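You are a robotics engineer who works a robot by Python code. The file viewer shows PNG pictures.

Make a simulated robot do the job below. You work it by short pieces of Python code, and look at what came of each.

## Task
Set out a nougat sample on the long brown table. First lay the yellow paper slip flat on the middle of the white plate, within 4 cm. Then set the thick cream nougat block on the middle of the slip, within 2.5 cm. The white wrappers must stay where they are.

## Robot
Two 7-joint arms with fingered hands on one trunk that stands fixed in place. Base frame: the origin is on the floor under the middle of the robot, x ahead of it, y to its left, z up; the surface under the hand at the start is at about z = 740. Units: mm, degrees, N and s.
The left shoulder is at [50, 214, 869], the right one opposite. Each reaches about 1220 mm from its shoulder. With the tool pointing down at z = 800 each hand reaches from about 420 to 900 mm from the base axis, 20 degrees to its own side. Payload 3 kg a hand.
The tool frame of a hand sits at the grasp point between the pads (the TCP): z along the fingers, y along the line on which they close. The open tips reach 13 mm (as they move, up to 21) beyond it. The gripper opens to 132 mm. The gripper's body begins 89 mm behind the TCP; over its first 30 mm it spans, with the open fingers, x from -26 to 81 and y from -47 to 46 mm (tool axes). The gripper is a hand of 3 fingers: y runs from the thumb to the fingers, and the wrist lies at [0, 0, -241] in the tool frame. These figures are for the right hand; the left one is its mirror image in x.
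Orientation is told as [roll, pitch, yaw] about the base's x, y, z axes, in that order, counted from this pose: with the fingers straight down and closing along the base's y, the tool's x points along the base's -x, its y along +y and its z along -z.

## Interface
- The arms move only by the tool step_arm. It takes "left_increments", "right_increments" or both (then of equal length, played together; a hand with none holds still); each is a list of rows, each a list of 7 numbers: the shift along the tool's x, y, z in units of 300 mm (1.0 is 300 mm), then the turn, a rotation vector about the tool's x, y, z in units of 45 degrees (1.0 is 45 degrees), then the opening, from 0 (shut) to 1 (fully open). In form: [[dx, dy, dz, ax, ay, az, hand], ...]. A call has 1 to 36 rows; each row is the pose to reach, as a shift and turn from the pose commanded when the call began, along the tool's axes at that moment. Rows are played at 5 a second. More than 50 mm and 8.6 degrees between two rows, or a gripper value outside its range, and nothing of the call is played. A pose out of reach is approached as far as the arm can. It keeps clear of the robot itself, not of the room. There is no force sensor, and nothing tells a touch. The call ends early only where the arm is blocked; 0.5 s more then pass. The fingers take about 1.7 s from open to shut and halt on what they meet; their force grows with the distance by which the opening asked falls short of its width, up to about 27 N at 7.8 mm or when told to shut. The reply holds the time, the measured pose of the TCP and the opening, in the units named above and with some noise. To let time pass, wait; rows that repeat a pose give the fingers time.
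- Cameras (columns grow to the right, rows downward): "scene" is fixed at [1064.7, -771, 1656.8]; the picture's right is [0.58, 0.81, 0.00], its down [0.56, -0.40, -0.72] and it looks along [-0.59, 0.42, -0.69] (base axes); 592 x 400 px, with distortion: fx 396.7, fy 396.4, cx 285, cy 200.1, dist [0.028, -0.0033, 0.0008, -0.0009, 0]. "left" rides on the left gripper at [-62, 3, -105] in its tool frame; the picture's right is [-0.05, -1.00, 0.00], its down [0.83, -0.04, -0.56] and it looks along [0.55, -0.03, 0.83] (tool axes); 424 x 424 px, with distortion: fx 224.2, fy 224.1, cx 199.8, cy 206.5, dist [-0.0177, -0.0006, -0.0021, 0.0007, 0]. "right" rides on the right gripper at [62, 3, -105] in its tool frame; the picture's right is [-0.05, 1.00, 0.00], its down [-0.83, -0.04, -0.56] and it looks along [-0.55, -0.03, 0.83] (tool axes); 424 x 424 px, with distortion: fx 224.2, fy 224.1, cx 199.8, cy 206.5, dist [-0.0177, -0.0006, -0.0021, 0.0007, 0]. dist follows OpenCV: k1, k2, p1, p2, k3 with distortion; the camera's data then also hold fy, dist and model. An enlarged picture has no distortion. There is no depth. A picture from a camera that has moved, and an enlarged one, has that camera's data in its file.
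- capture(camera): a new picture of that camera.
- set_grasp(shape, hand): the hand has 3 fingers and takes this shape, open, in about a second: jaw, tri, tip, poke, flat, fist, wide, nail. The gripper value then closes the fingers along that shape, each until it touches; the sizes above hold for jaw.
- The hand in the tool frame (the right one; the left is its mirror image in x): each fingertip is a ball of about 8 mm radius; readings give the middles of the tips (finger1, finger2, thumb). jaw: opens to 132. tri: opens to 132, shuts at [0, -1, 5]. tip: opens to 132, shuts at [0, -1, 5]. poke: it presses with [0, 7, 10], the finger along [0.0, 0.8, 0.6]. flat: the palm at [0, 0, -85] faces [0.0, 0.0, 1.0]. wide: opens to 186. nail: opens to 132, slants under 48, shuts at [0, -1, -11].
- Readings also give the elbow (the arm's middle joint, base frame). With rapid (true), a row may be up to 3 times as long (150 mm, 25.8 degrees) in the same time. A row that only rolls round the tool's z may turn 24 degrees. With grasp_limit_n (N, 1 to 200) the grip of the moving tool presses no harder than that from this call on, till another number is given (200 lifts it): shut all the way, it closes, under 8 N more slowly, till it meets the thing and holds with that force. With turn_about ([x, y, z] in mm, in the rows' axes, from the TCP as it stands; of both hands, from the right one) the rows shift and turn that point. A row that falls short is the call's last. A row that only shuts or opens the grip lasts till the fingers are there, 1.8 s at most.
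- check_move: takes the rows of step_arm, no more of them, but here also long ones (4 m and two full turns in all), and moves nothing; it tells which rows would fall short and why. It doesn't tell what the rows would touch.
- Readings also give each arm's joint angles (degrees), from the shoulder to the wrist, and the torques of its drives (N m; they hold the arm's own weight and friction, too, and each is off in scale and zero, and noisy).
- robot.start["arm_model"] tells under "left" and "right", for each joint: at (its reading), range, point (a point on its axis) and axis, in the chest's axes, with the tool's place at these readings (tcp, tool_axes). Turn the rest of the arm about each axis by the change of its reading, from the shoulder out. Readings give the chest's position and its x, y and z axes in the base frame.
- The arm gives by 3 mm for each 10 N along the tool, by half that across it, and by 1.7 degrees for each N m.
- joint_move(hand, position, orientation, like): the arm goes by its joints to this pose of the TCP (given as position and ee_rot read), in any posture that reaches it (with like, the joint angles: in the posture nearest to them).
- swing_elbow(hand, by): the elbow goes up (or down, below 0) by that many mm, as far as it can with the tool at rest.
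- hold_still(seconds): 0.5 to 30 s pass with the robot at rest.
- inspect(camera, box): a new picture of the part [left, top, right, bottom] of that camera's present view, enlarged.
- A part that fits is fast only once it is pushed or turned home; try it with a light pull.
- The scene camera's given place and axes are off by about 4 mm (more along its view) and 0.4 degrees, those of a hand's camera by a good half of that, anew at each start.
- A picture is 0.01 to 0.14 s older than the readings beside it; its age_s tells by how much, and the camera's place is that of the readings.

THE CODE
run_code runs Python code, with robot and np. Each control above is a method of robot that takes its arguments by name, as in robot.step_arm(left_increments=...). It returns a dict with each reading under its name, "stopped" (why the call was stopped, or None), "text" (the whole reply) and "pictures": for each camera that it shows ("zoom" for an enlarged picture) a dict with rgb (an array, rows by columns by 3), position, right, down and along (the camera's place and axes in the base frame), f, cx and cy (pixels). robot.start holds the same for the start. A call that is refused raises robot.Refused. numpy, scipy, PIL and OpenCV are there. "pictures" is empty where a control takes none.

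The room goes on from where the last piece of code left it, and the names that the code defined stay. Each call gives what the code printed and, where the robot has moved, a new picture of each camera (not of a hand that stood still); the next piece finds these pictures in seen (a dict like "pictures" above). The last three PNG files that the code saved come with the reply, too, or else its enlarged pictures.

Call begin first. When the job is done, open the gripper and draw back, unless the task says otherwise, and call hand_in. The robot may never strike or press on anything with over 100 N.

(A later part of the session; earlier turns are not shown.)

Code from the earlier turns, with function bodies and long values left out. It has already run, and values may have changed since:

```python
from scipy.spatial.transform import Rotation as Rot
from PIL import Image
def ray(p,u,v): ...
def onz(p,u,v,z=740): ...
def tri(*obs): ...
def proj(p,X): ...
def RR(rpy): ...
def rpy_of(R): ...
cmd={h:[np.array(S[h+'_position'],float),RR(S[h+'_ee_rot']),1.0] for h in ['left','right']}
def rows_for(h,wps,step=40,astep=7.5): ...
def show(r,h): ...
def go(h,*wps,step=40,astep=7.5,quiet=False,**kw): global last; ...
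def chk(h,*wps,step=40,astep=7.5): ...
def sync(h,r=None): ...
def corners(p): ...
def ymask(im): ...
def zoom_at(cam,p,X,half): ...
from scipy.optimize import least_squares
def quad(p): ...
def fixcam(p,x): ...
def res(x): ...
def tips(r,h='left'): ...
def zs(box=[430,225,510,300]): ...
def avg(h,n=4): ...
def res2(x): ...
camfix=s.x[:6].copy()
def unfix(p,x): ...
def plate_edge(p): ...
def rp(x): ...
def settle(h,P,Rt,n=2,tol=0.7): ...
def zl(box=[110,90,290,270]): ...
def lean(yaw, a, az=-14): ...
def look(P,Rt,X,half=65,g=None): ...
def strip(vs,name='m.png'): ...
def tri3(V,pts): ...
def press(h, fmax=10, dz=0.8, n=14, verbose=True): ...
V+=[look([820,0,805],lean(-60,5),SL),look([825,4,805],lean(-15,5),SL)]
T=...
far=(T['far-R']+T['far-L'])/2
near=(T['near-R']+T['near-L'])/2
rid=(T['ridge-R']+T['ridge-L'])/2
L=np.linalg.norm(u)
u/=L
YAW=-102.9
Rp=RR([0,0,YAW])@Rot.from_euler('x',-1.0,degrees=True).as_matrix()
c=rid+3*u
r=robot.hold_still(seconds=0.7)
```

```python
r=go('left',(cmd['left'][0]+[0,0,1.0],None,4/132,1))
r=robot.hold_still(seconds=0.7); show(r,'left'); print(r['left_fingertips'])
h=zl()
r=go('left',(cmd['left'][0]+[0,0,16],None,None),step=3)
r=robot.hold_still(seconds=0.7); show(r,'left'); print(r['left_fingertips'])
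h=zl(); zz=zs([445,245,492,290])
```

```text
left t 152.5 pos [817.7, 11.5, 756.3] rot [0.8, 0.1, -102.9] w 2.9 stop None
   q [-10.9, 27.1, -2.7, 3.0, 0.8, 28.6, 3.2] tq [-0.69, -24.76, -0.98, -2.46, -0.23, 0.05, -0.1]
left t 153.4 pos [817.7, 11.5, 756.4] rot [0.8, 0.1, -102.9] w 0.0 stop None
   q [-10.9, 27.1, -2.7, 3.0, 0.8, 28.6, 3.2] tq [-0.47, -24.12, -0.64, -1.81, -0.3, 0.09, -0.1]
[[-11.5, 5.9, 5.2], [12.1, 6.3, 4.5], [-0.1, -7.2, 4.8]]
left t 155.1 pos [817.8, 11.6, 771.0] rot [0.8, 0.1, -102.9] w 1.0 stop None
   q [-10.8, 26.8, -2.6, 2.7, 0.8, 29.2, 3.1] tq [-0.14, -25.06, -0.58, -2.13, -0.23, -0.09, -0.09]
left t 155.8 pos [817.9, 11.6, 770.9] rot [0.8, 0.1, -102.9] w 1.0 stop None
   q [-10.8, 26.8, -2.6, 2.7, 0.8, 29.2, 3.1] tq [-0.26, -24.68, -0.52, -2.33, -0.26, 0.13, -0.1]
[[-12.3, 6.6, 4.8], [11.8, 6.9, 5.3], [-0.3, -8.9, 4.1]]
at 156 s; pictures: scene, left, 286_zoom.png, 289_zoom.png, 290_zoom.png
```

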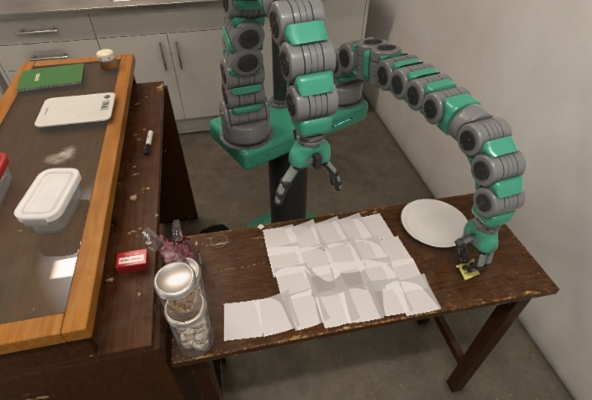

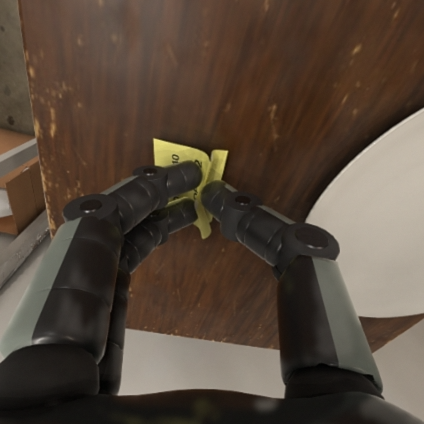

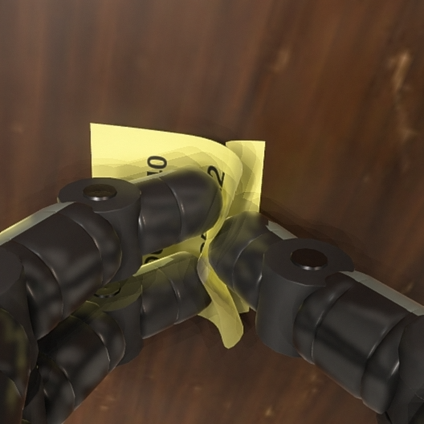

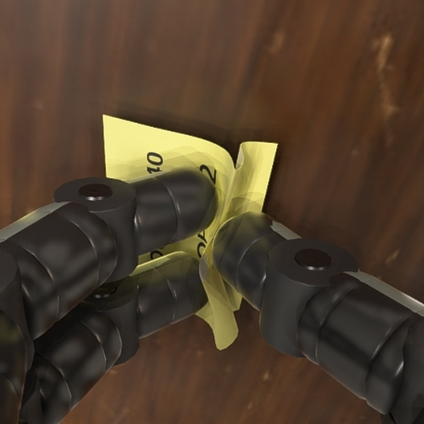

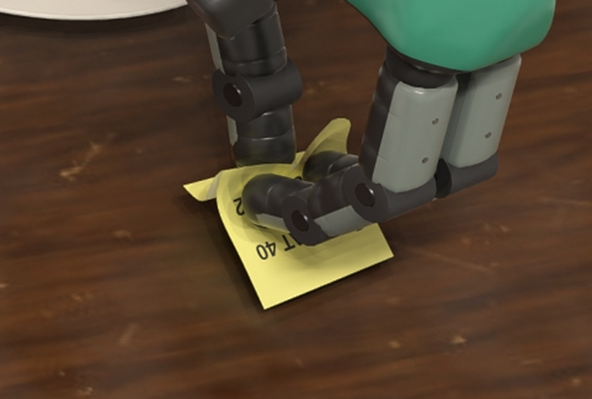

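```python
r=go('left',([812,14,810],None,None),step=5)
h=zl(); 
r=go('left',([650,78,810],None,None),step=10)
r=robot.hold_still(seconds=0.5); show(r,'left'); print(r['left_fingertips'])
h=zl(); zz=zs([395,170,485,260])
```

```text
left t 158.0 pos [812.2, 14.4, 812.0] rot [0.8, 0.1, -102.9] w 1.0 stop None
   q [-10.8, 25.5, -2.6, 3.0, 1.2, 30.2, 3.0] tq [-0.39, -24.43, -0.28, -2.39, -0.24, -0.12, -0.08]
left t 162.1 pos [649.7, 78.7, 812.0] rot [0.8, 0.1, -102.9] w 1.0 stop None
   q [-10.8, 14.8, -1.9, 20.7, 3.5, 17.3, -1.6] tq [-0.23, -20.76, -0.51, -0.7, -0.26, -0.18, -0.08]
left t 162.6 pos [649.4, 78.8, 811.9] rot [0.8, 0.1, -102.9] w 1.0 stop None
   q [-10.8, 14.8, -1.9, 20.7, 3.5, 17.3, -1.6] tq [-0.23, -19.83, -0.26, -0.97, -0.23, -0.13, -0.05]
[[-12.3, 6.6, 4.8], [11.8, 6.9, 5.3], [-0.3, -8.9, 4.1]]
at 163 s; pictures: scene, left, 293_zoom.png, 296_zoom.png, 297_zoom.png
```

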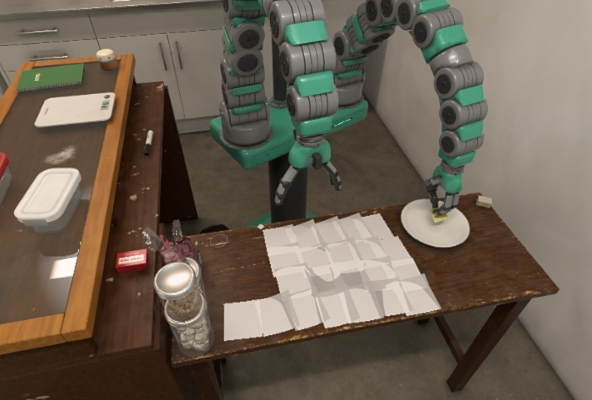

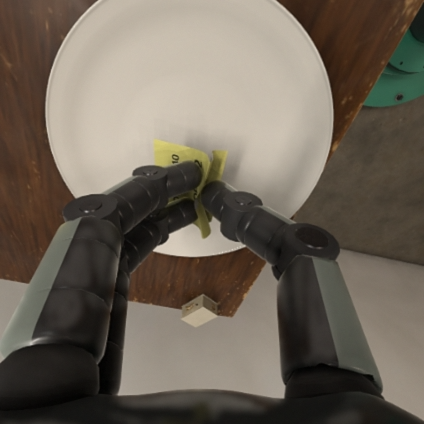

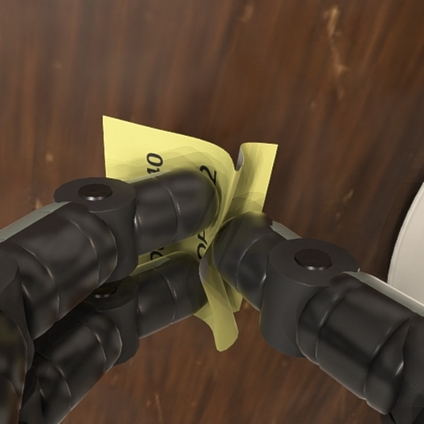

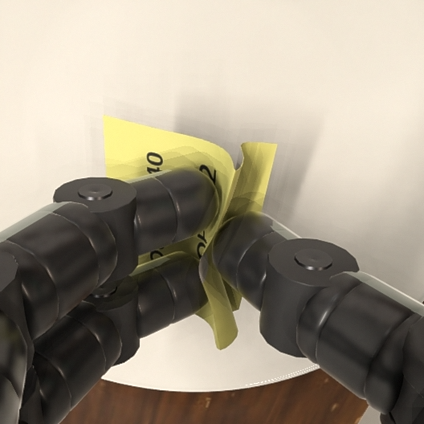

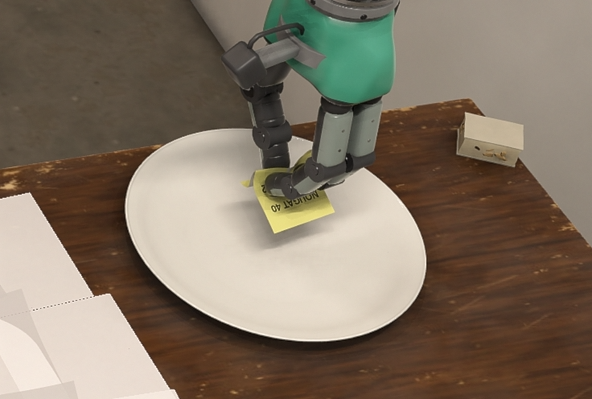

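```python
p=fixcam(seen['left'],camfix)
def circ(P):
    s=least_squares(lambda x:np.hypot(P[:,0]-x[0],P[:,1]-x[1])-x[2],[660,80,100]); return s.x,s.fun
rimpx=[(46,100),(52,60),(75,10),(275,0),(310,40),(333,115),(322,175),(295,213),(200,256),(70,187),(52,150)]
print(circ(np.array([onz(p,*q,760) for q in rimpx])))
r=go('left',([649,77,785],None,None),step=5)
r=go('left',([649,77,772],None,None),step=2.5)
r=robot.hold_still(seconds=0.5); show(r,'left')
h=zl(); zz=zs([412,195,462,245])
```

```text
(array([659.51,  74.47, 101.18]), array([-0.51,  0.39,  2.48, -1.02, -1.21, -0.3 ,  1.19,  0.28,  0.18,
       -1.1 , -0.38]))
left t 164.1 pos [648.6, 76.0, 786.6] rot [0.8, 0.1, -102.9] w 1.0 stop None
   q [-11.0, 15.4, -2.0, 21.1, 3.6, 16.2, -1.4] tq [-0.57, -20.68, -0.29, -1.14, -0.23, -0.09, -0.06]
left t 165.7 pos [649.8, 75.9, 773.4] rot [0.7, 0.1, -102.9] w 1.0 stop None
   q [-11.0, 15.8, -2.0, 21.1, 3.6, 15.7, -1.4] tq [-0.55, -20.97, -0.15, -1.29, -0.16, 0.05, -0.06]
left t 166.2 pos [649.8, 75.9, 773.6] rot [0.8, 0.1, -102.9] w 1.0 stop None
   q [-11.0, 15.8, -2.0, 21.2, 3.6, 15.7, -1.4] tq [-0.31, -20.19, -0.4, -1.31, -0.2, -0.02, -0.09]
at 166 s; pictures: scene, left, 302_zoom.png, 303_zoom.png
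```

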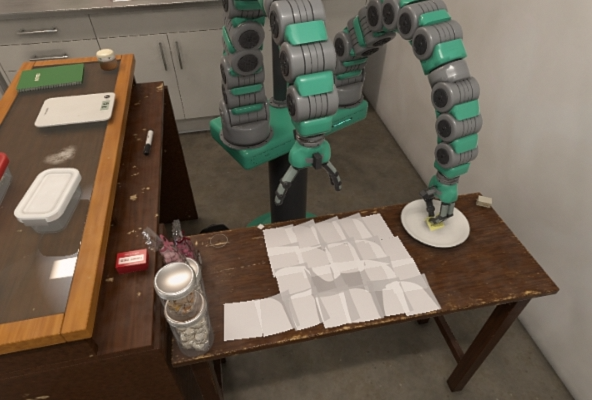

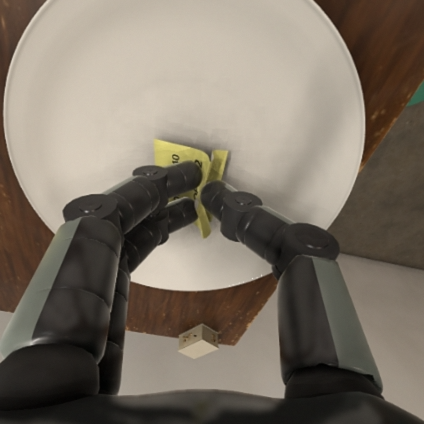

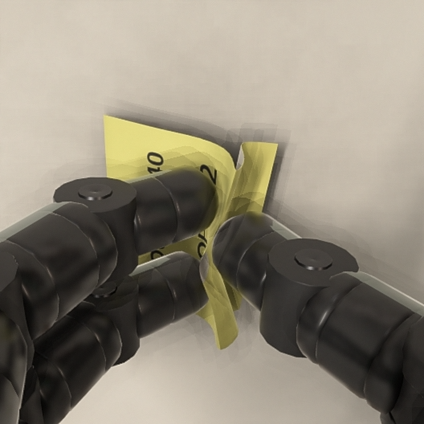

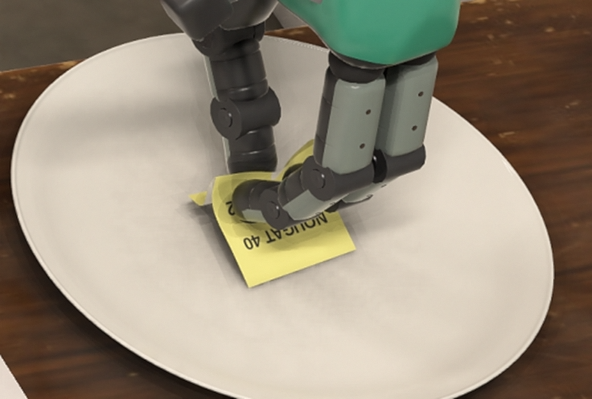

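```python
r=go('left',([644,78,771],None,None),step=2.5,quiet=True)
r=go('left',([648,77,765],None,None),step=1.5)
r=robot.hold_still(seconds=0.5); show(r,'left')
h=zl(); zz=zs([412,195,462,245])
```

```text
left t 168.4 pos [648.0, 78.0, 766.5] rot [0.7, 0.1, -102.9] w 1.0 stop None
   q [-10.9, 16.0, -1.9, 21.3, 3.6, 15.3, -1.5] tq [-0.16, -21.59, -0.34, -1.28, -0.27, -0.03, -0.06]
left t 168.9 pos [648.2, 77.9, 766.9] rot [0.8, 0.1, -102.9] w 1.0 stop None
   q [-10.9, 15.9, -1.9, 21.3, 3.6, 15.3, -1.5] tq [-0.43, -20.23, -0.58, -1.13, -0.23, 0.02, -0.09]
at 169 s; pictures: scene, left, 308_zoom.png, 309_zoom.png
```

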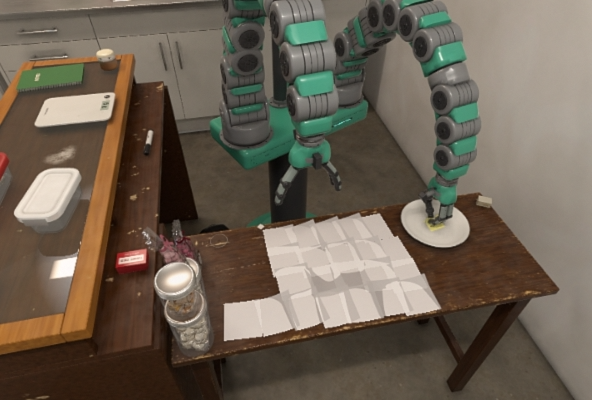

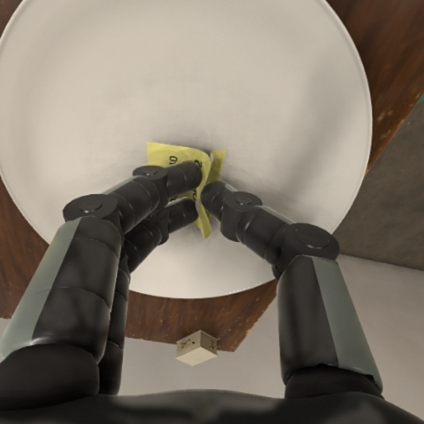

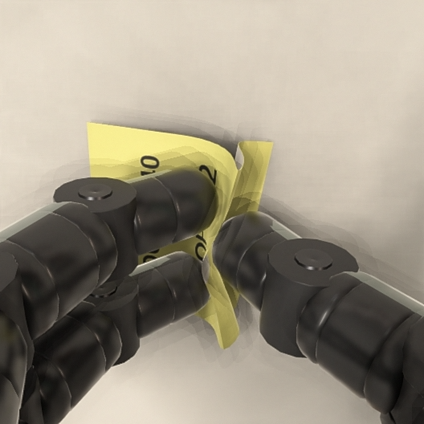

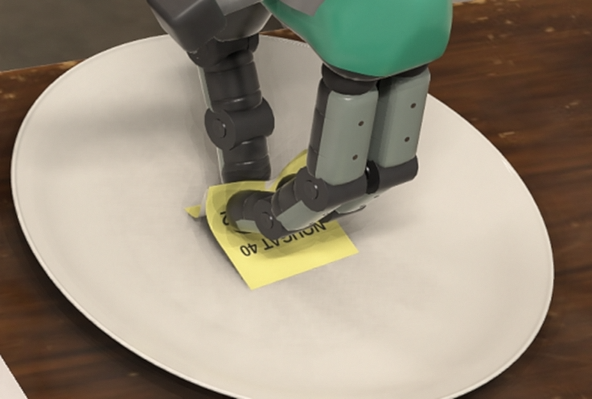

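```python
r=go('left',([651,76.3,762],None,None),step=1.5)
h=zl()
r=press('left',4,dz=0.8); show(r,'left'); print(r['left_fingertips'])
h=zl(); zz=zs([412,195,462,245])
```

```text
left t 169.8 pos [650.2, 76.7, 763.3] rot [0.7, 0.1, -102.9] w 1.0 stop None
   q [-10.9, 16.1, -2.0, 21.1, 3.6, 15.4, -1.5] tq [-0.44, -20.75, -0.29, -1.07, -0.22, 0.19, -0.13]
[650.3, 75.3, 762.4] -0.3 | [651.7, 78.7, 760.4] 0.2 | [651.3, 76.7, 760.9] 0.8 | [651.3, 76.7, 760.6] 7.3 | 
left t 174.3 pos [651.3, 76.7, 760.6] rot [0.8, 0.1, -102.9] w 1.6 stop None
   q [-10.9, 16.3, -2.0, 21.1, 3.6, 15.3, -1.4] tq [-0.13, -15.84, -0.43, 0.91, -0.23, 0.09, -0.11]
[[-12.3, 6.6, 4.8], [11.8, 6.9, 5.3], [-0.3, -8.9, 4.1]]
at 174 s; pictures: scene, left, 312_zoom.png, 322_zoom.png, 323_zoom.png
```

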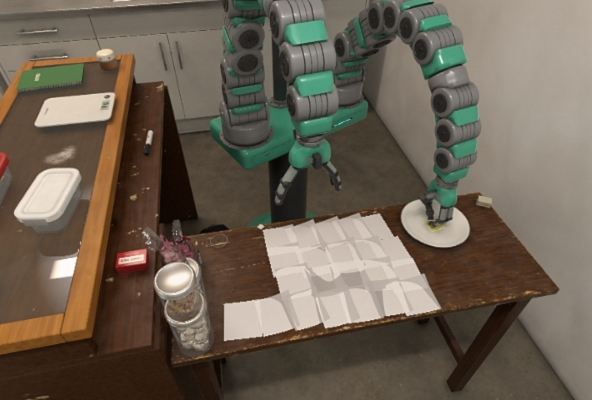

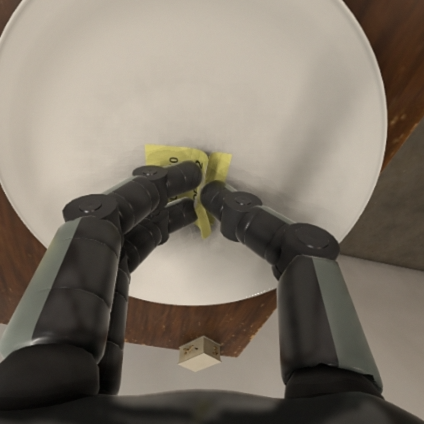

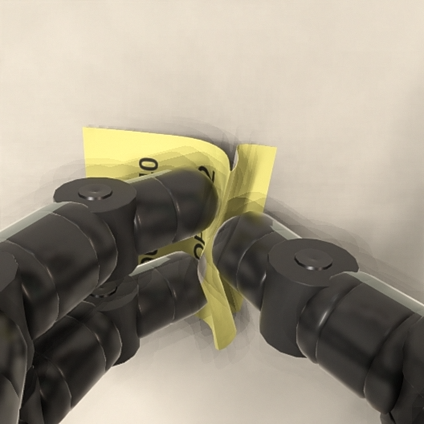

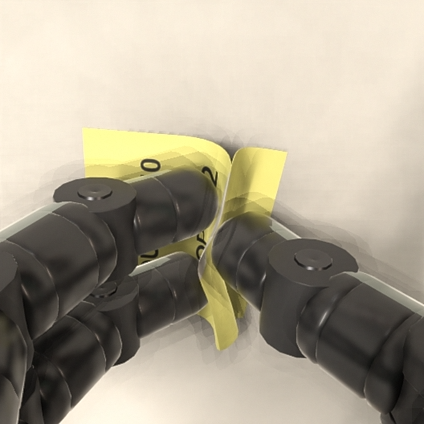

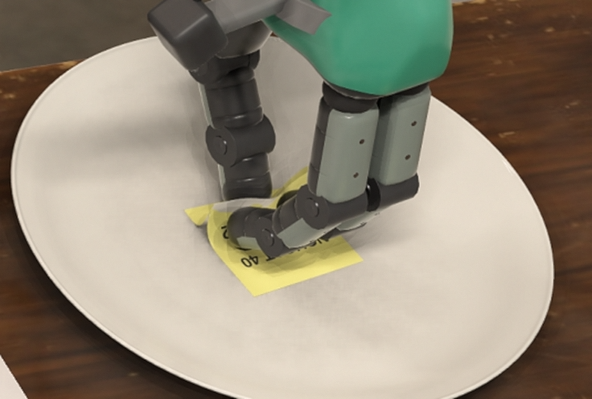

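```python
r=go('left',(None,None,14/132,3))
r=robot.hold_still(seconds=0.7); show(r,'left'); print(r['left_fingertips'])
h=zl()
r=go('left',(None,None,24/132,3))
r=robot.hold_still(seconds=0.7); show(r,'left'); print(r['left_fingertips'])
h=zl(); zz=zs([412,195,462,245])
```

```text
left t 176.0 pos [651.3, 76.7, 760.8] rot [0.7, 0.1, -102.9] w 16.0 stop None
   q [-10.9, 16.3, -2.0, 21.1, 3.6, 15.3, -1.4] tq [-0.44, -16.1, -0.37, 0.01, -0.29, -0.47, -0.06]
left t 176.8 pos [651.6, 76.6, 761.0] rot [0.8, 0.1, -102.9] w 12.9 stop None
   q [-10.9, 16.3, -2.0, 21.1, 3.6, 15.3, -1.4] tq [-0.79, -14.41, -0.4, 2.99, -0.27, 0.68, -0.09]
[[-11.9, 13.5, 5.7], [12.1, 14.6, 4.9], [1.0, -14.5, 4.3]]
left t 178.2 pos [651.3, 76.7, 760.9] rot [0.7, 0.1, -102.9] w 26.1 stop None
   q [-10.9, 16.3, -2.0, 21.1, 3.6, 15.4, -1.4] tq [-0.57, -15.97, -0.29, 0.81, -0.23, -0.36, -0.06]
left t 179.0 pos [651.4, 76.1, 761.4] rot [0.8, 0.1, -102.9] w 17.2 stop None
   q [-10.9, 16.3, -2.0, 21.1, 3.6, 15.3, -1.4] tq [-0.3, -17.69, -0.64, 0.54, -0.24, 0.13, -0.11]
[[-12.3, 12.8, 4.5], [12.0, 12.3, 3.7], [-0.5, -16.9, 2.7]]
at 179 s; pictures: scene, left, 327_zoom.png, 330_zoom.png, 331_zoom.png
```

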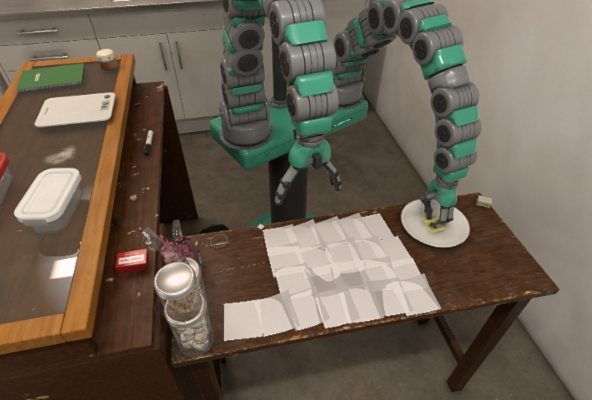

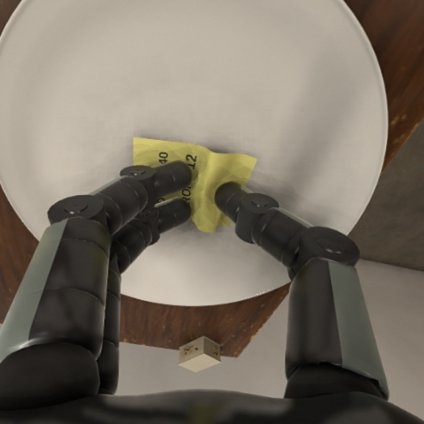

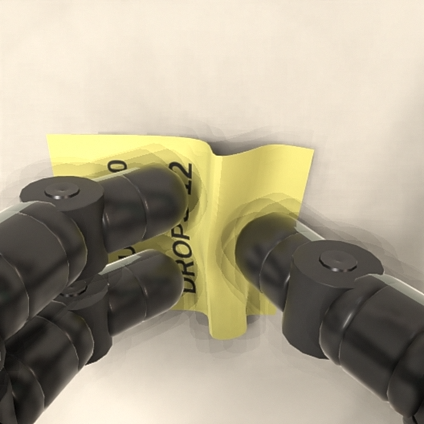

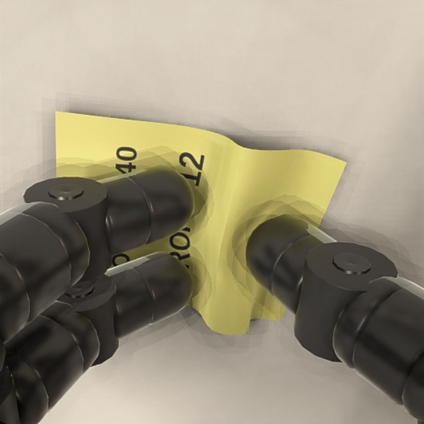

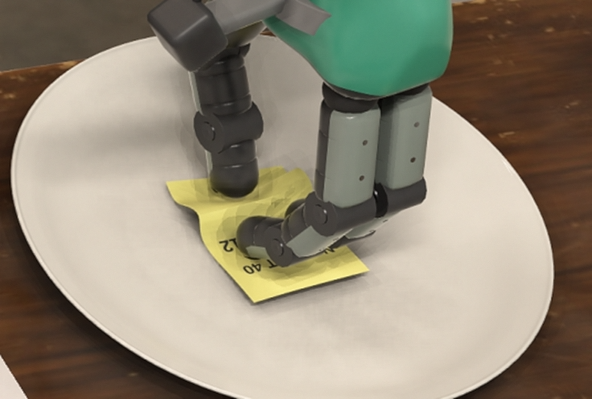

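```python
r=go('left',(cmd['left'][0]+[0,0,6],None,None),step=2)
r=go('left',(cmd['left'][0]+[0,0,8],None,0.3),step=3)
SL=np.array([660,75,752.])
V=[look([655,60,805],lean(-103,0),SL,g=0.6),look([655,70,805],lean(-60,0),SL),look([660,75,805],lean(-15,0),SL)]
strip(V)
zz=zs([412,195,462,245]); Image.fromarray(zz['rgb']).save('s.png')
```

```text
left t 180.1 pos [651.3, 76.1, 767.0] rot [0.8, 0.1, -102.9] w 23.4 stop None
   q [-10.9, 16.1, -2.0, 21.1, 3.6, 15.5, -1.5] tq [0.01, -20.66, -0.87, -0.88, -0.22, -0.06, -0.06]
left t 181.1 pos [652.0, 76.5, 773.2] rot [0.8, 0.1, -102.9] w 38.9 stop None
   q [-10.9, 15.9, -2.0, 21.0, 3.6, 15.8, -1.4] tq [-0.92, -19.57, -0.52, -0.99, -0.24, -0.08, -0.05]
at 187 s; pictures: scene, left, m.png, s.png
```

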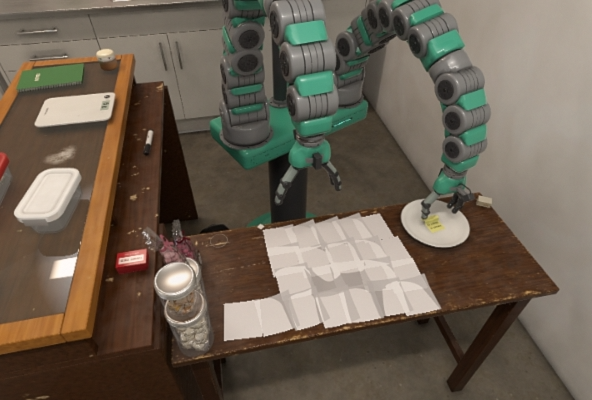

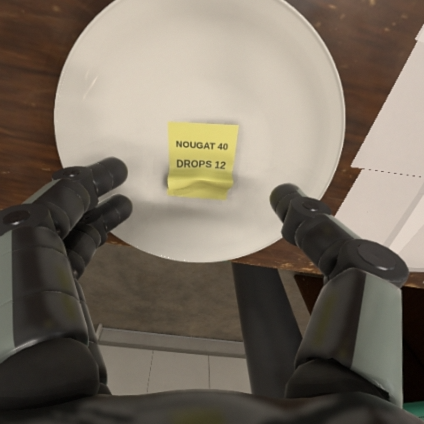

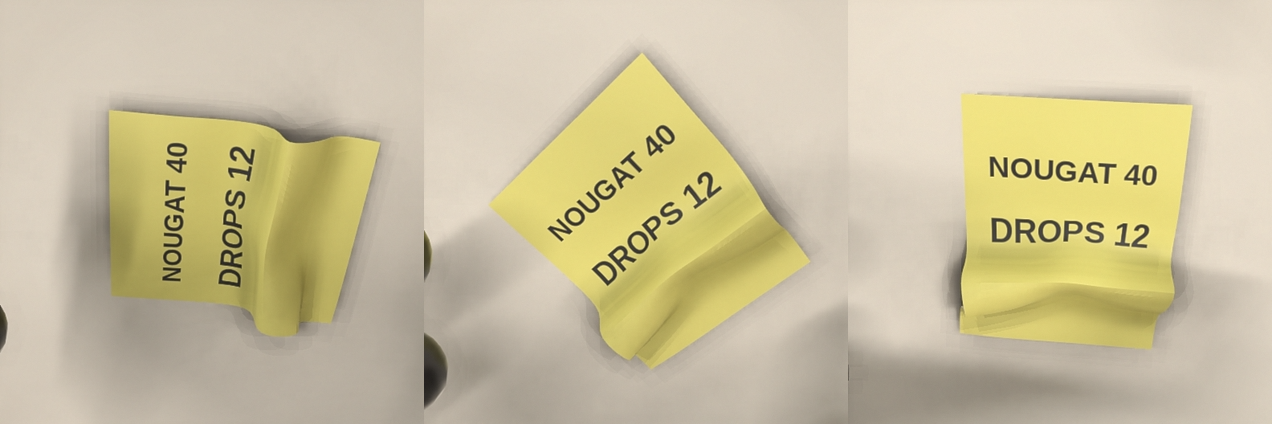

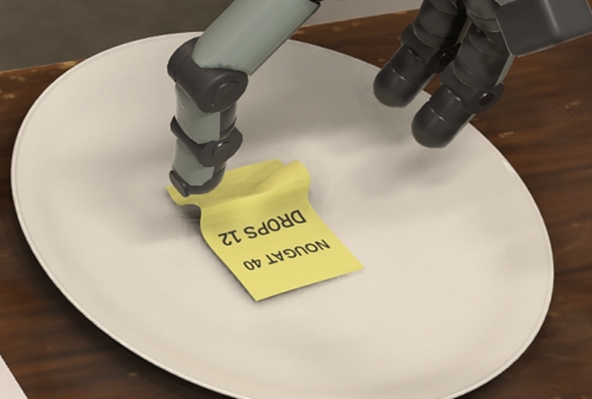

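```python
T=tri3(V,{'far-R':[(109,110),(642,52),(1193,105)],'far-L':[(111,295),(489,203),(961,93)],
'near-R':[(380,142),(810,261),(1153,348)],'near-L':[(331,324),(651,369),(961,333)],
'ridge-R':[(292,140),(782,230),(1173,305)],'ridge-L':[(283,337),(612,347),(961,290)]})
far=(T['far-R']+T['far-L'])/2; near=(T['near-R']+T['near-L'])/2; rid=(T['ridge-R']+T['ridge-L'])/2
u=(far-near);u[2]=0;L=np.linalg.norm(u);u/=L; print(far,near,rid,L,np.degrees(np.arctan2(u[1],u[0])),(rid-near)@u)
print(np.linalg.norm(T['far-R']-T['near-R']),np.linalg.norm(T['far-L']-T['near-L']))
```

```text
far-R [679.28  43.12 750.78] [1.2, 0.1, 1.2]
far-L [691.82  91.67 747.9 ] [1.1, 0.2, 1.0]
near-R [620.2   60.66 751.79] [1.1, 0.3, 1.3]
near-L [635.66 108.21 752.02] [1.1, 0.2, 1.0]
ridge-R [638.64  53.63 765.13] [1.2, 2.6, 1.5]
ridge-L [649.56 104.08 758.62] [2.6, 0.3, 2.5]
[685.55  67.39 749.34] [627.93  84.44 751.9 ] [644.1   78.85 761.87] 60.0893233993246 -16.475510915237507 17.086177083009712
61.63842930740233 58.69342172278079
at 187 s; pictures: none, as the robot has not moved
```

```python
YAW=-106.5; v=np.array([-u[1],u[0],0])
Rp=RR([0,0,YAW])@Rot.from_euler('x',-1.0,degrees=True).as_matrix()
c=near+26*u+6*v
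r=go('left',([c[0],c[1],795],Rp,28/132))
r=go('left',([c[0],c[1],775],None,None),step=8,quiet=True)
r=settle('left',np.array([c[0],c[1],766]),Rp,n=2)
h=zl()
r=press('left',2.5,dz=0.6,n=16); show(r,'left'); print(r['left_fingertips'])
h=zl(); zz=zs([412,195,462,245])
```

```text
left t 189.6 pos [654.7, 83.0, 796.4] rot [0.8, -0.1, -106.7] w 26.0 stop None
   q [-11.1, 15.4, -1.0, 20.6, 2.0, 16.9, -5.3] tq [0.1, -20.1, -0.7, -1.22, -0.15, -0.08, -0.12]
left t 193.1 pos [656.3, 83.2, 765.8] rot [0.9, 0.3, -106.8] w 28.2 stop None
   q [-11.1, 16.2, -1.3, 21.0, 1.9, 15.6, -5.2] tq [-0.6, -20.1, -0.35, -1.37, -0.27, -0.01, -0.03]
[656.3, 83.2, 765.9] 0.4 | [655.3, 83.0, 764.0] 0.3 | [655.3, 83.0, 764.0] 0.5 | [654.6, 81.7, 763.2] 0.3 | [655.3, 83.4, 763.0] 0.6 | [655.3, 83.4, 763.0] 0.1 | [654.5, 81.7, 761.6] 0.6 | [654.5, 81.7, 761.6] 1.0 | [655.4, 82.4, 761.9] 3.7 | 
left t 201.6 pos [655.4, 82.4, 761.9] rot [0.9, 0.3, -106.8] w 28.8 stop None
   q [-11.1, 16.4, -1.3, 20.9, 1.9, 15.4, -5.2] tq [-0.39, -18.39, -0.8, -0.43, -0.22, -0.08, -0.06]
[[-12.1, 22.0, 5.5], [11.9, 22.1, 4.6], [-0.4, -23.4, 4.4]]
at 202 s; pictures: scene, left, 356_zoom.png, 376_zoom.png, 377_zoom.png
```

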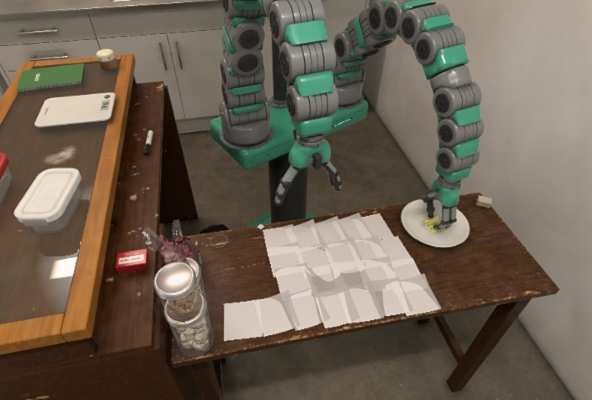

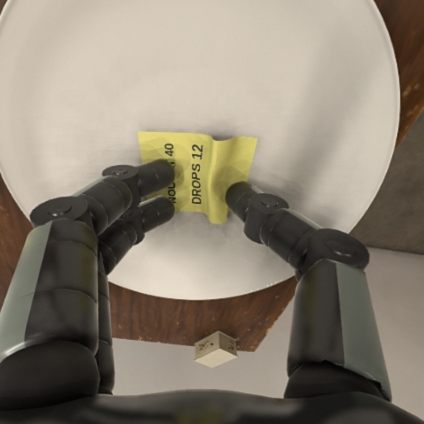

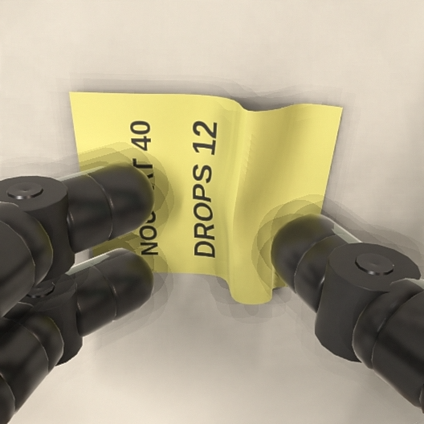

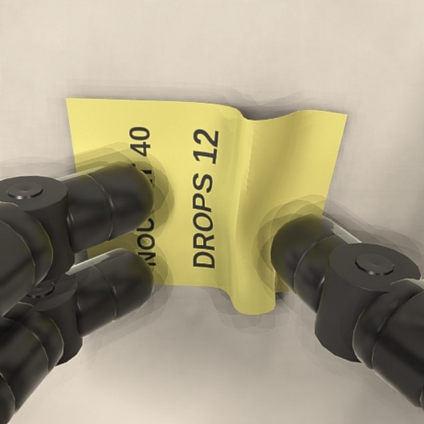

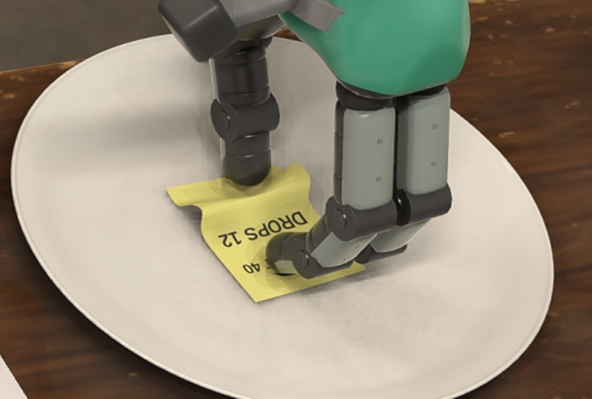

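```python
go('left',(cmd['left'][0]-[0,0,0.4],None,None),quiet=True)
r=go('left',(None,None,46/132,7)); print(r['left_fingertips'])
h=zl()
r=go('left',(cmd['left'][0]+[0,0,8],None,None),step=4)
r=go('left',(cmd['left'][0]+[0,0,12],None,0.5),step=4)
h=zl(); zz=zs([412,195,462,245])
```

```text
left t 203.9 pos [655.3, 82.4, 761.9] rot [0.8, 0.3, -106.8] w 47.2 stop None
   q [-11.1, 16.4, -1.3, 20.9, 1.9, 15.5, -5.1] tq [-0.75, -16.14, -0.47, 0.43, -0.24, -0.42, -0.05]
[[-12.2, 30.3, 4.2], [12.2, 28.8, 4.9], [0.6, -35.5, 4.6]]
left t 205.1 pos [654.6, 83.2, 767.3] rot [1.0, 0.3, -106.8] w 45.5 stop None
   q [-11.1, 16.1, -1.3, 21.0, 1.9, 15.6, -5.2] tq [-0.41, -19.39, -0.62, -0.41, -0.3, -0.14, -0.1]
left t 206.1 pos [655.1, 82.5, 781.2] rot [1.0, 0.3, -106.8] w 64.3 stop None
   q [-11.1, 15.8, -1.3, 20.8, 1.9, 16.2, -5.1] tq [-0.39, -19.72, -0.68, -1.52, -0.31, -0.05, -0.12]
at 206 s; pictures: scene, left, 381_zoom.png, 384_zoom.png, 385_zoom.png
```

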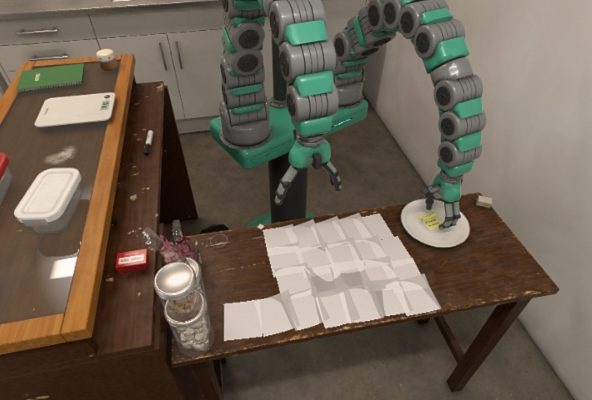

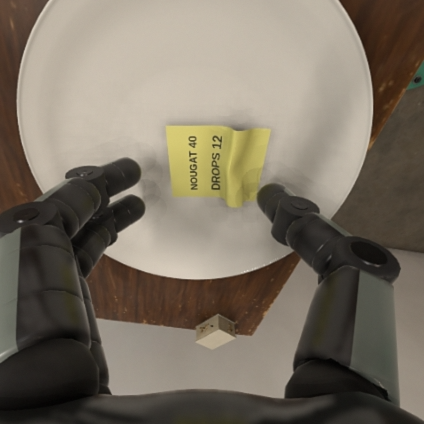

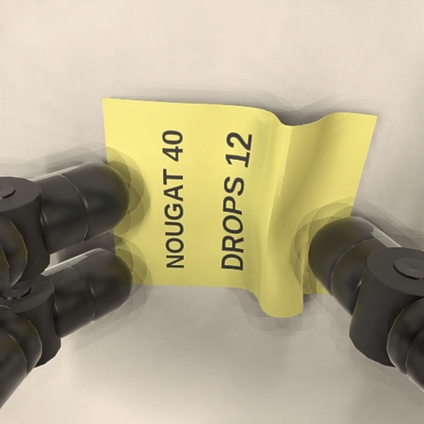

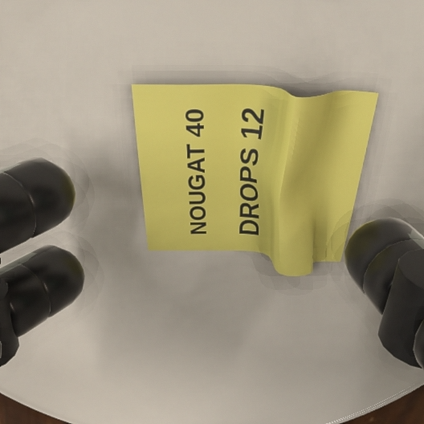

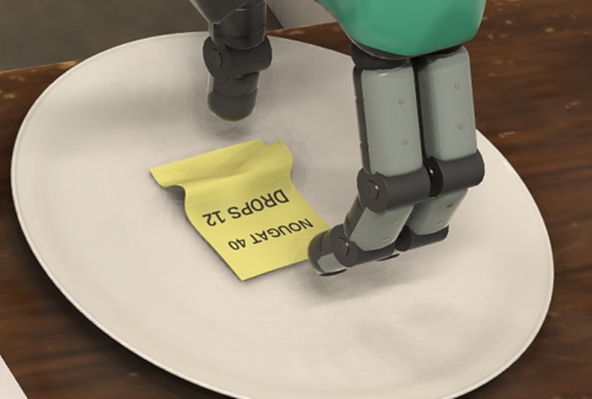

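```python
SL=np.array([648,80,752.])
V=[look([648,45,800],lean(-105,0),SL,half=50,g=0.7),look([655,75,800],lean(-30,0),SL,half=50),look([665,105,800],lean(55,0),SL,half=50)]
strip(V)
zz=zs([418,205,452,239]); Image.fromarray(zz['rgb']).save('s.png')
```

```text
at 214 s; pictures: scene, left, m.png, s.png
```

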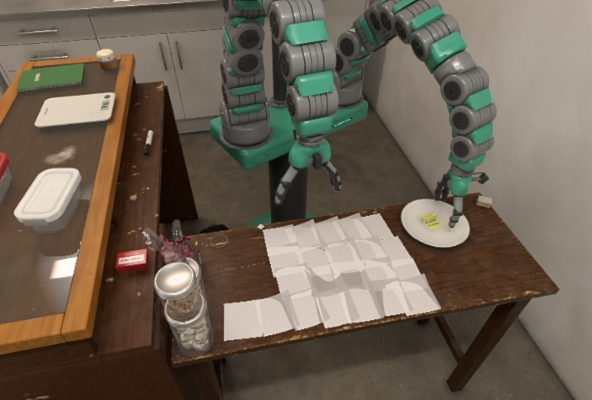

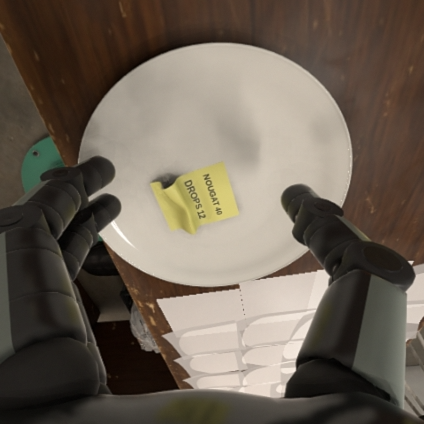

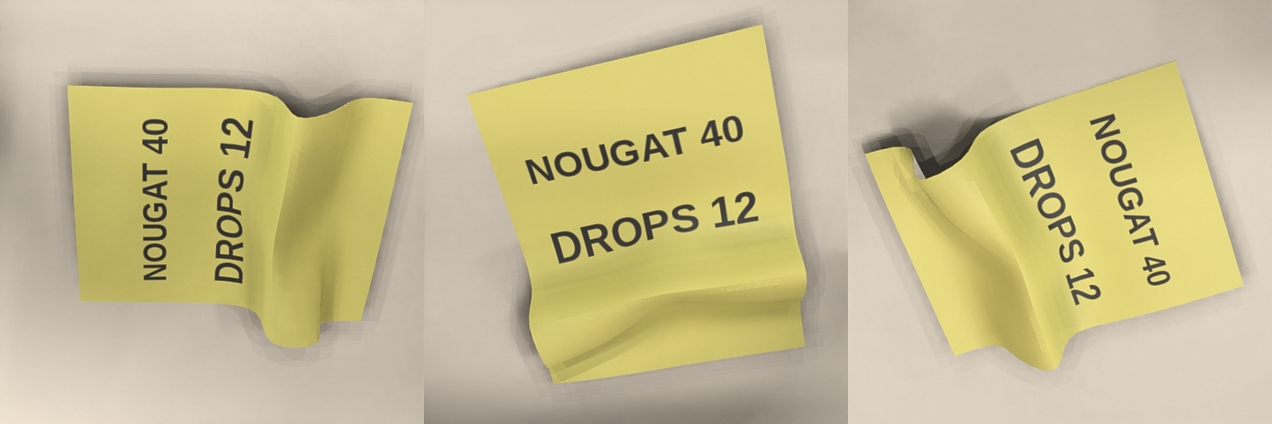

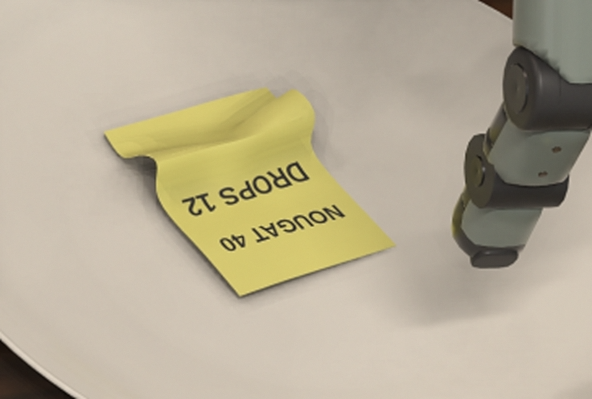

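```python
def frame(T):
    far=(T['far-R']+T['far-L'])/2; near=(T['near-R']+T['near-L'])/2
    u=(far-near);u[2]=0;L=np.linalg.norm(u);u/=L; a=np.degrees(np.arctan2(u[1],u[0]))
    print('far',far,'near',near,'L',L,'ang',a,'sides',np.linalg.norm(T['far-R']-T['near-R']),np.linalg.norm(T['far-L']-T['near-L']))
    return far,near,u,np.array([-u[1],u[0],0]),a
T=tri3(V,{'far-R':[(68,86),(762,25),(1244,286)],'far-L':[(80,301),(467,94),(1176,61)],
'near-R':[(413,103),(805,347),(955,356)],'near-L':[(361,321),(553,384),(865,152)]})
far,near,u,v,a=frame(T)
Rp=RR([0,0,a-90])@Rot.from_euler('x',0.3,degrees=True).as_matrix()
c=near+25*u+0*v
r=go('left',([655,80,805],lean(-30,0),None),([c[0],c[1],795],Rp,27/132))
r=go('left',([c[0],c[1],775],None,None),step=8,quiet=True)
r=settle('left',np.array([c[0],c[1],765]),Rp,n=2)
r=press('left',9,dz=0.7,n=16); show(r,'left'); print(r['left_fingertips'])
h=zl(); zz=zs([412,195,462,245])
```

```text
far-R [669.45  46.74 749.65] [1.3, 0.5, 1.0]
far-L [681.05  95.81 747.46] [1.2, 0.4, 0.9]
near-R [608.86  63.31 749.89] [0.9, 0.5, 0.7]
near-L [623.61 111.91 749.73] [1.1, 0.5, 0.8]
far [675.25  71.28 748.55] near [616.24  87.61 749.81] L 61.22799292513022 ang -15.471968201505314 sides 62.807575034584936 59.69267999377824
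left t 218.9 pos [641.4, 80.4, 795.0] rot [0.1, 0.1, -106.0] w 26.1 stop None
   q [-12.2, 15.0, -0.6, 21.3, 0.9, 16.6, -3.5] tq [-0.84, -20.08, -1.12, -2.38, -0.3, 0.06, -0.07]
left t 222.4 pos [640.1, 80.3, 765.1] rot [-0.2, -0.4, -105.3] w 26.1 stop None
   q [-12.2, 15.9, -0.4, 21.5, 1.1, 15.5, -3.3] tq [-0.37, -20.01, -0.9, -1.21, -0.26, 0.05, -0.05]
[639.5, 80.7, 764.1] -0.5 | [639.5, 80.7, 764.1] 0.4 | [640.6, 80.6, 762.9] 0.4 | [640.6, 79.8, 762.5] 0.1 | [640.6, 79.8, 762.6] -0.2 | [638.7, 80.1, 760.4] 1.4 | [638.6, 80.1, 760.1] 6.7 | [639.8, 81.7, 760.1] 13.7 | 
left t 230.3 pos [639.8, 81.7, 760.1] rot [-0.1, -0.4, -105.4] w 27.4 stop None
   q [-12.2, 15.9, -0.4, 21.7, 1.1, 15.2, -3.4] tq [-0.22, -12.14, -1.19, 3.87, -0.24, 0.16, -0.04]
[[-11.8, 21.5, 4.4], [11.9, 20.3, 5.6], [0.4, -22.2, 3.6]]
at 230 s; pictures: scene, left, 425_zoom.png, 426_zoom.png
```

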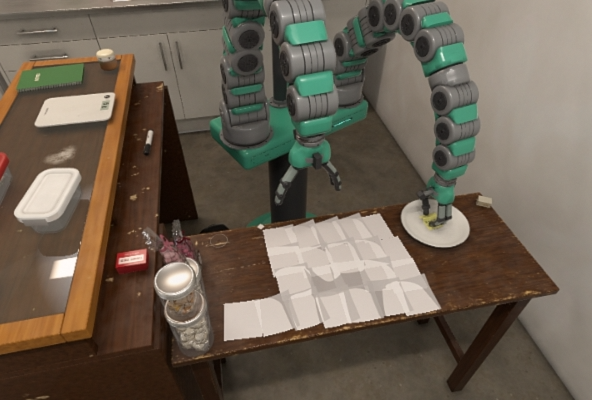

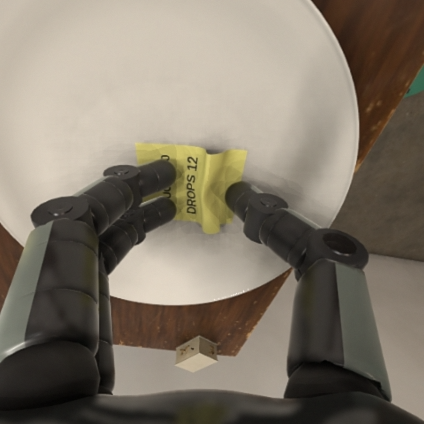

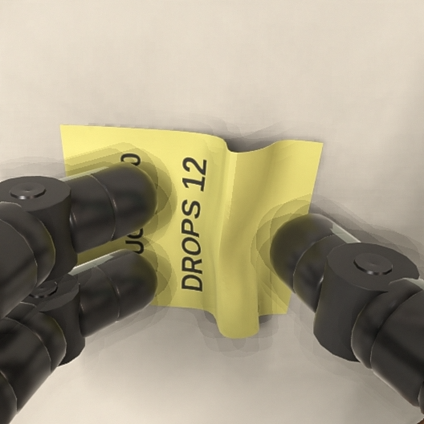

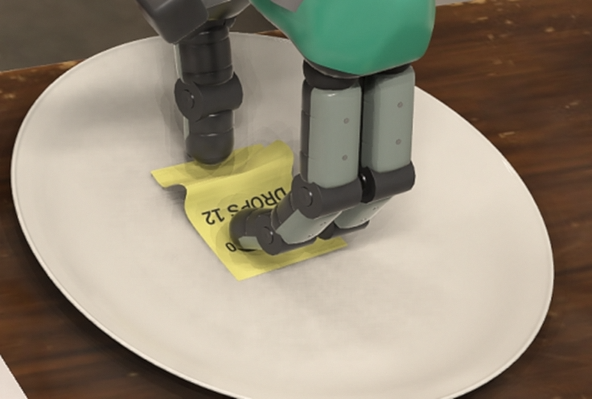

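```python
Rq=cmd['left'][1]@Rot.from_euler('x',-0.9,degrees=True).as_matrix()
r=go('left',(cmd['left'][0]+[0,0,0.3],Rq,None,2))
r=go('left',(cmd['left'][0]-8*u,None,43/132,7)); print(r['left_fingertips'])
h=zl(); zz=zs([412,195,462,245])
```

```text
left t 231.0 pos [640.5, 81.6, 760.3] rot [0.5, -0.4, -105.3] w 25.9 stop None
   q [-12.2, 15.9, -0.2, 21.8, 1.1, 14.9, -3.6] tq [-0.68, -13.14, -1.0, 0.04, -0.26, -0.23, -0.1]
left t 232.8 pos [632.0, 81.9, 760.1] rot [0.5, -0.3, -105.3] w 46.0 stop None
   q [-12.3, 15.5, -0.2, 22.4, 1.2, 14.5, -3.6] tq [-0.62, -15.19, -1.05, 2.29, -0.18, 0.44, -0.1]
[[-12.0, 27.0, 4.8], [12.2, 30.2, 4.7], [-0.2, -32.9, 4.6]]
at 234 s; pictures: scene, left, 430_zoom.png, 431_zoom.png
```

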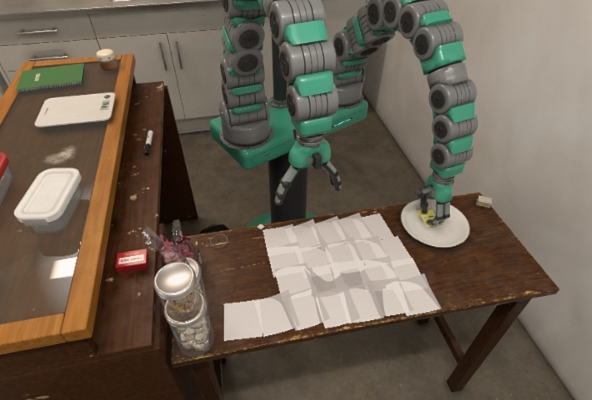

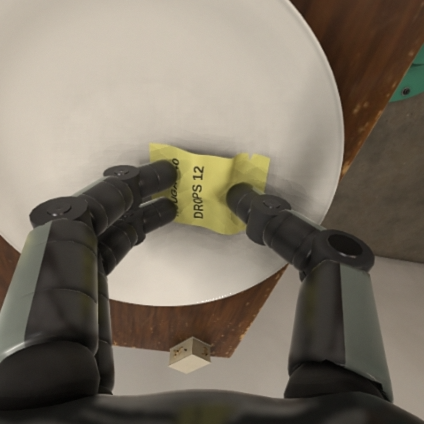

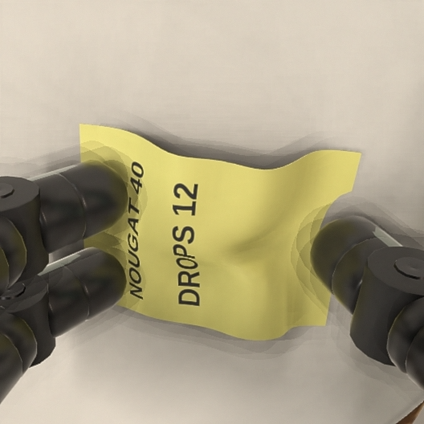

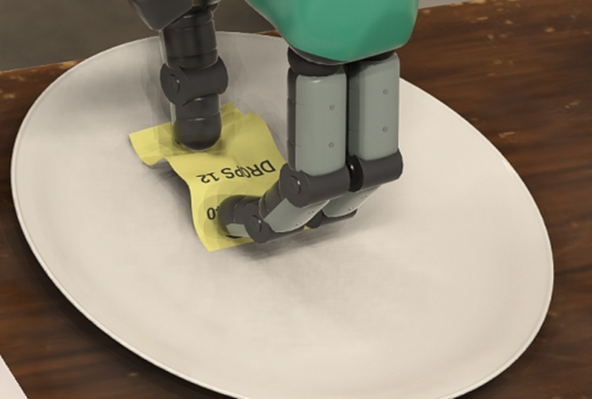

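```python
r=go('left',(cmd['left'][0]+[0,0,10],None,None),step=5); print(r['left_fingertips'])
r=go('left',(cmd['left'][0]+[0,0,20],None,0.6),step=10)
SL=np.array([632,84,752.])
V=[look([632,55,800],lean(-105,0),SL,half=52,g=0.7),look([640,80,800],lean(-30,0),SL,half=52),look([650,105,800],lean(55,0),SL,half=52)]
strip(V)
zz=zs([410,200,450,238]); Image.fromarray(zz['rgb']).save('s.png')
```

```text
left t 234.4 pos [632.1, 82.8, 770.6] rot [0.4, -0.4, -105.3] w 43.1 stop None
   q [-12.3, 15.2, -0.2, 22.3, 1.2, 14.9, -3.6] tq [-0.35, -19.3, -0.73, -0.51, -0.27, -0.03, -0.13]
[[-11.5, 28.7, 5.5], [11.6, 29.3, 4.8], [-0.6, -29.9, 4.0]]
left t 235.3 pos [632.1, 82.3, 790.2] rot [0.5, -0.4, -105.3] w 75.4 stop None
   q [-12.2, 14.6, -0.3, 22.2, 1.2, 15.7, -3.5] tq [-0.27, -19.5, -0.85, -0.95, -0.27, -0.04, -0.09]
at 246 s; pictures: scene, left, m.png, s.png
```

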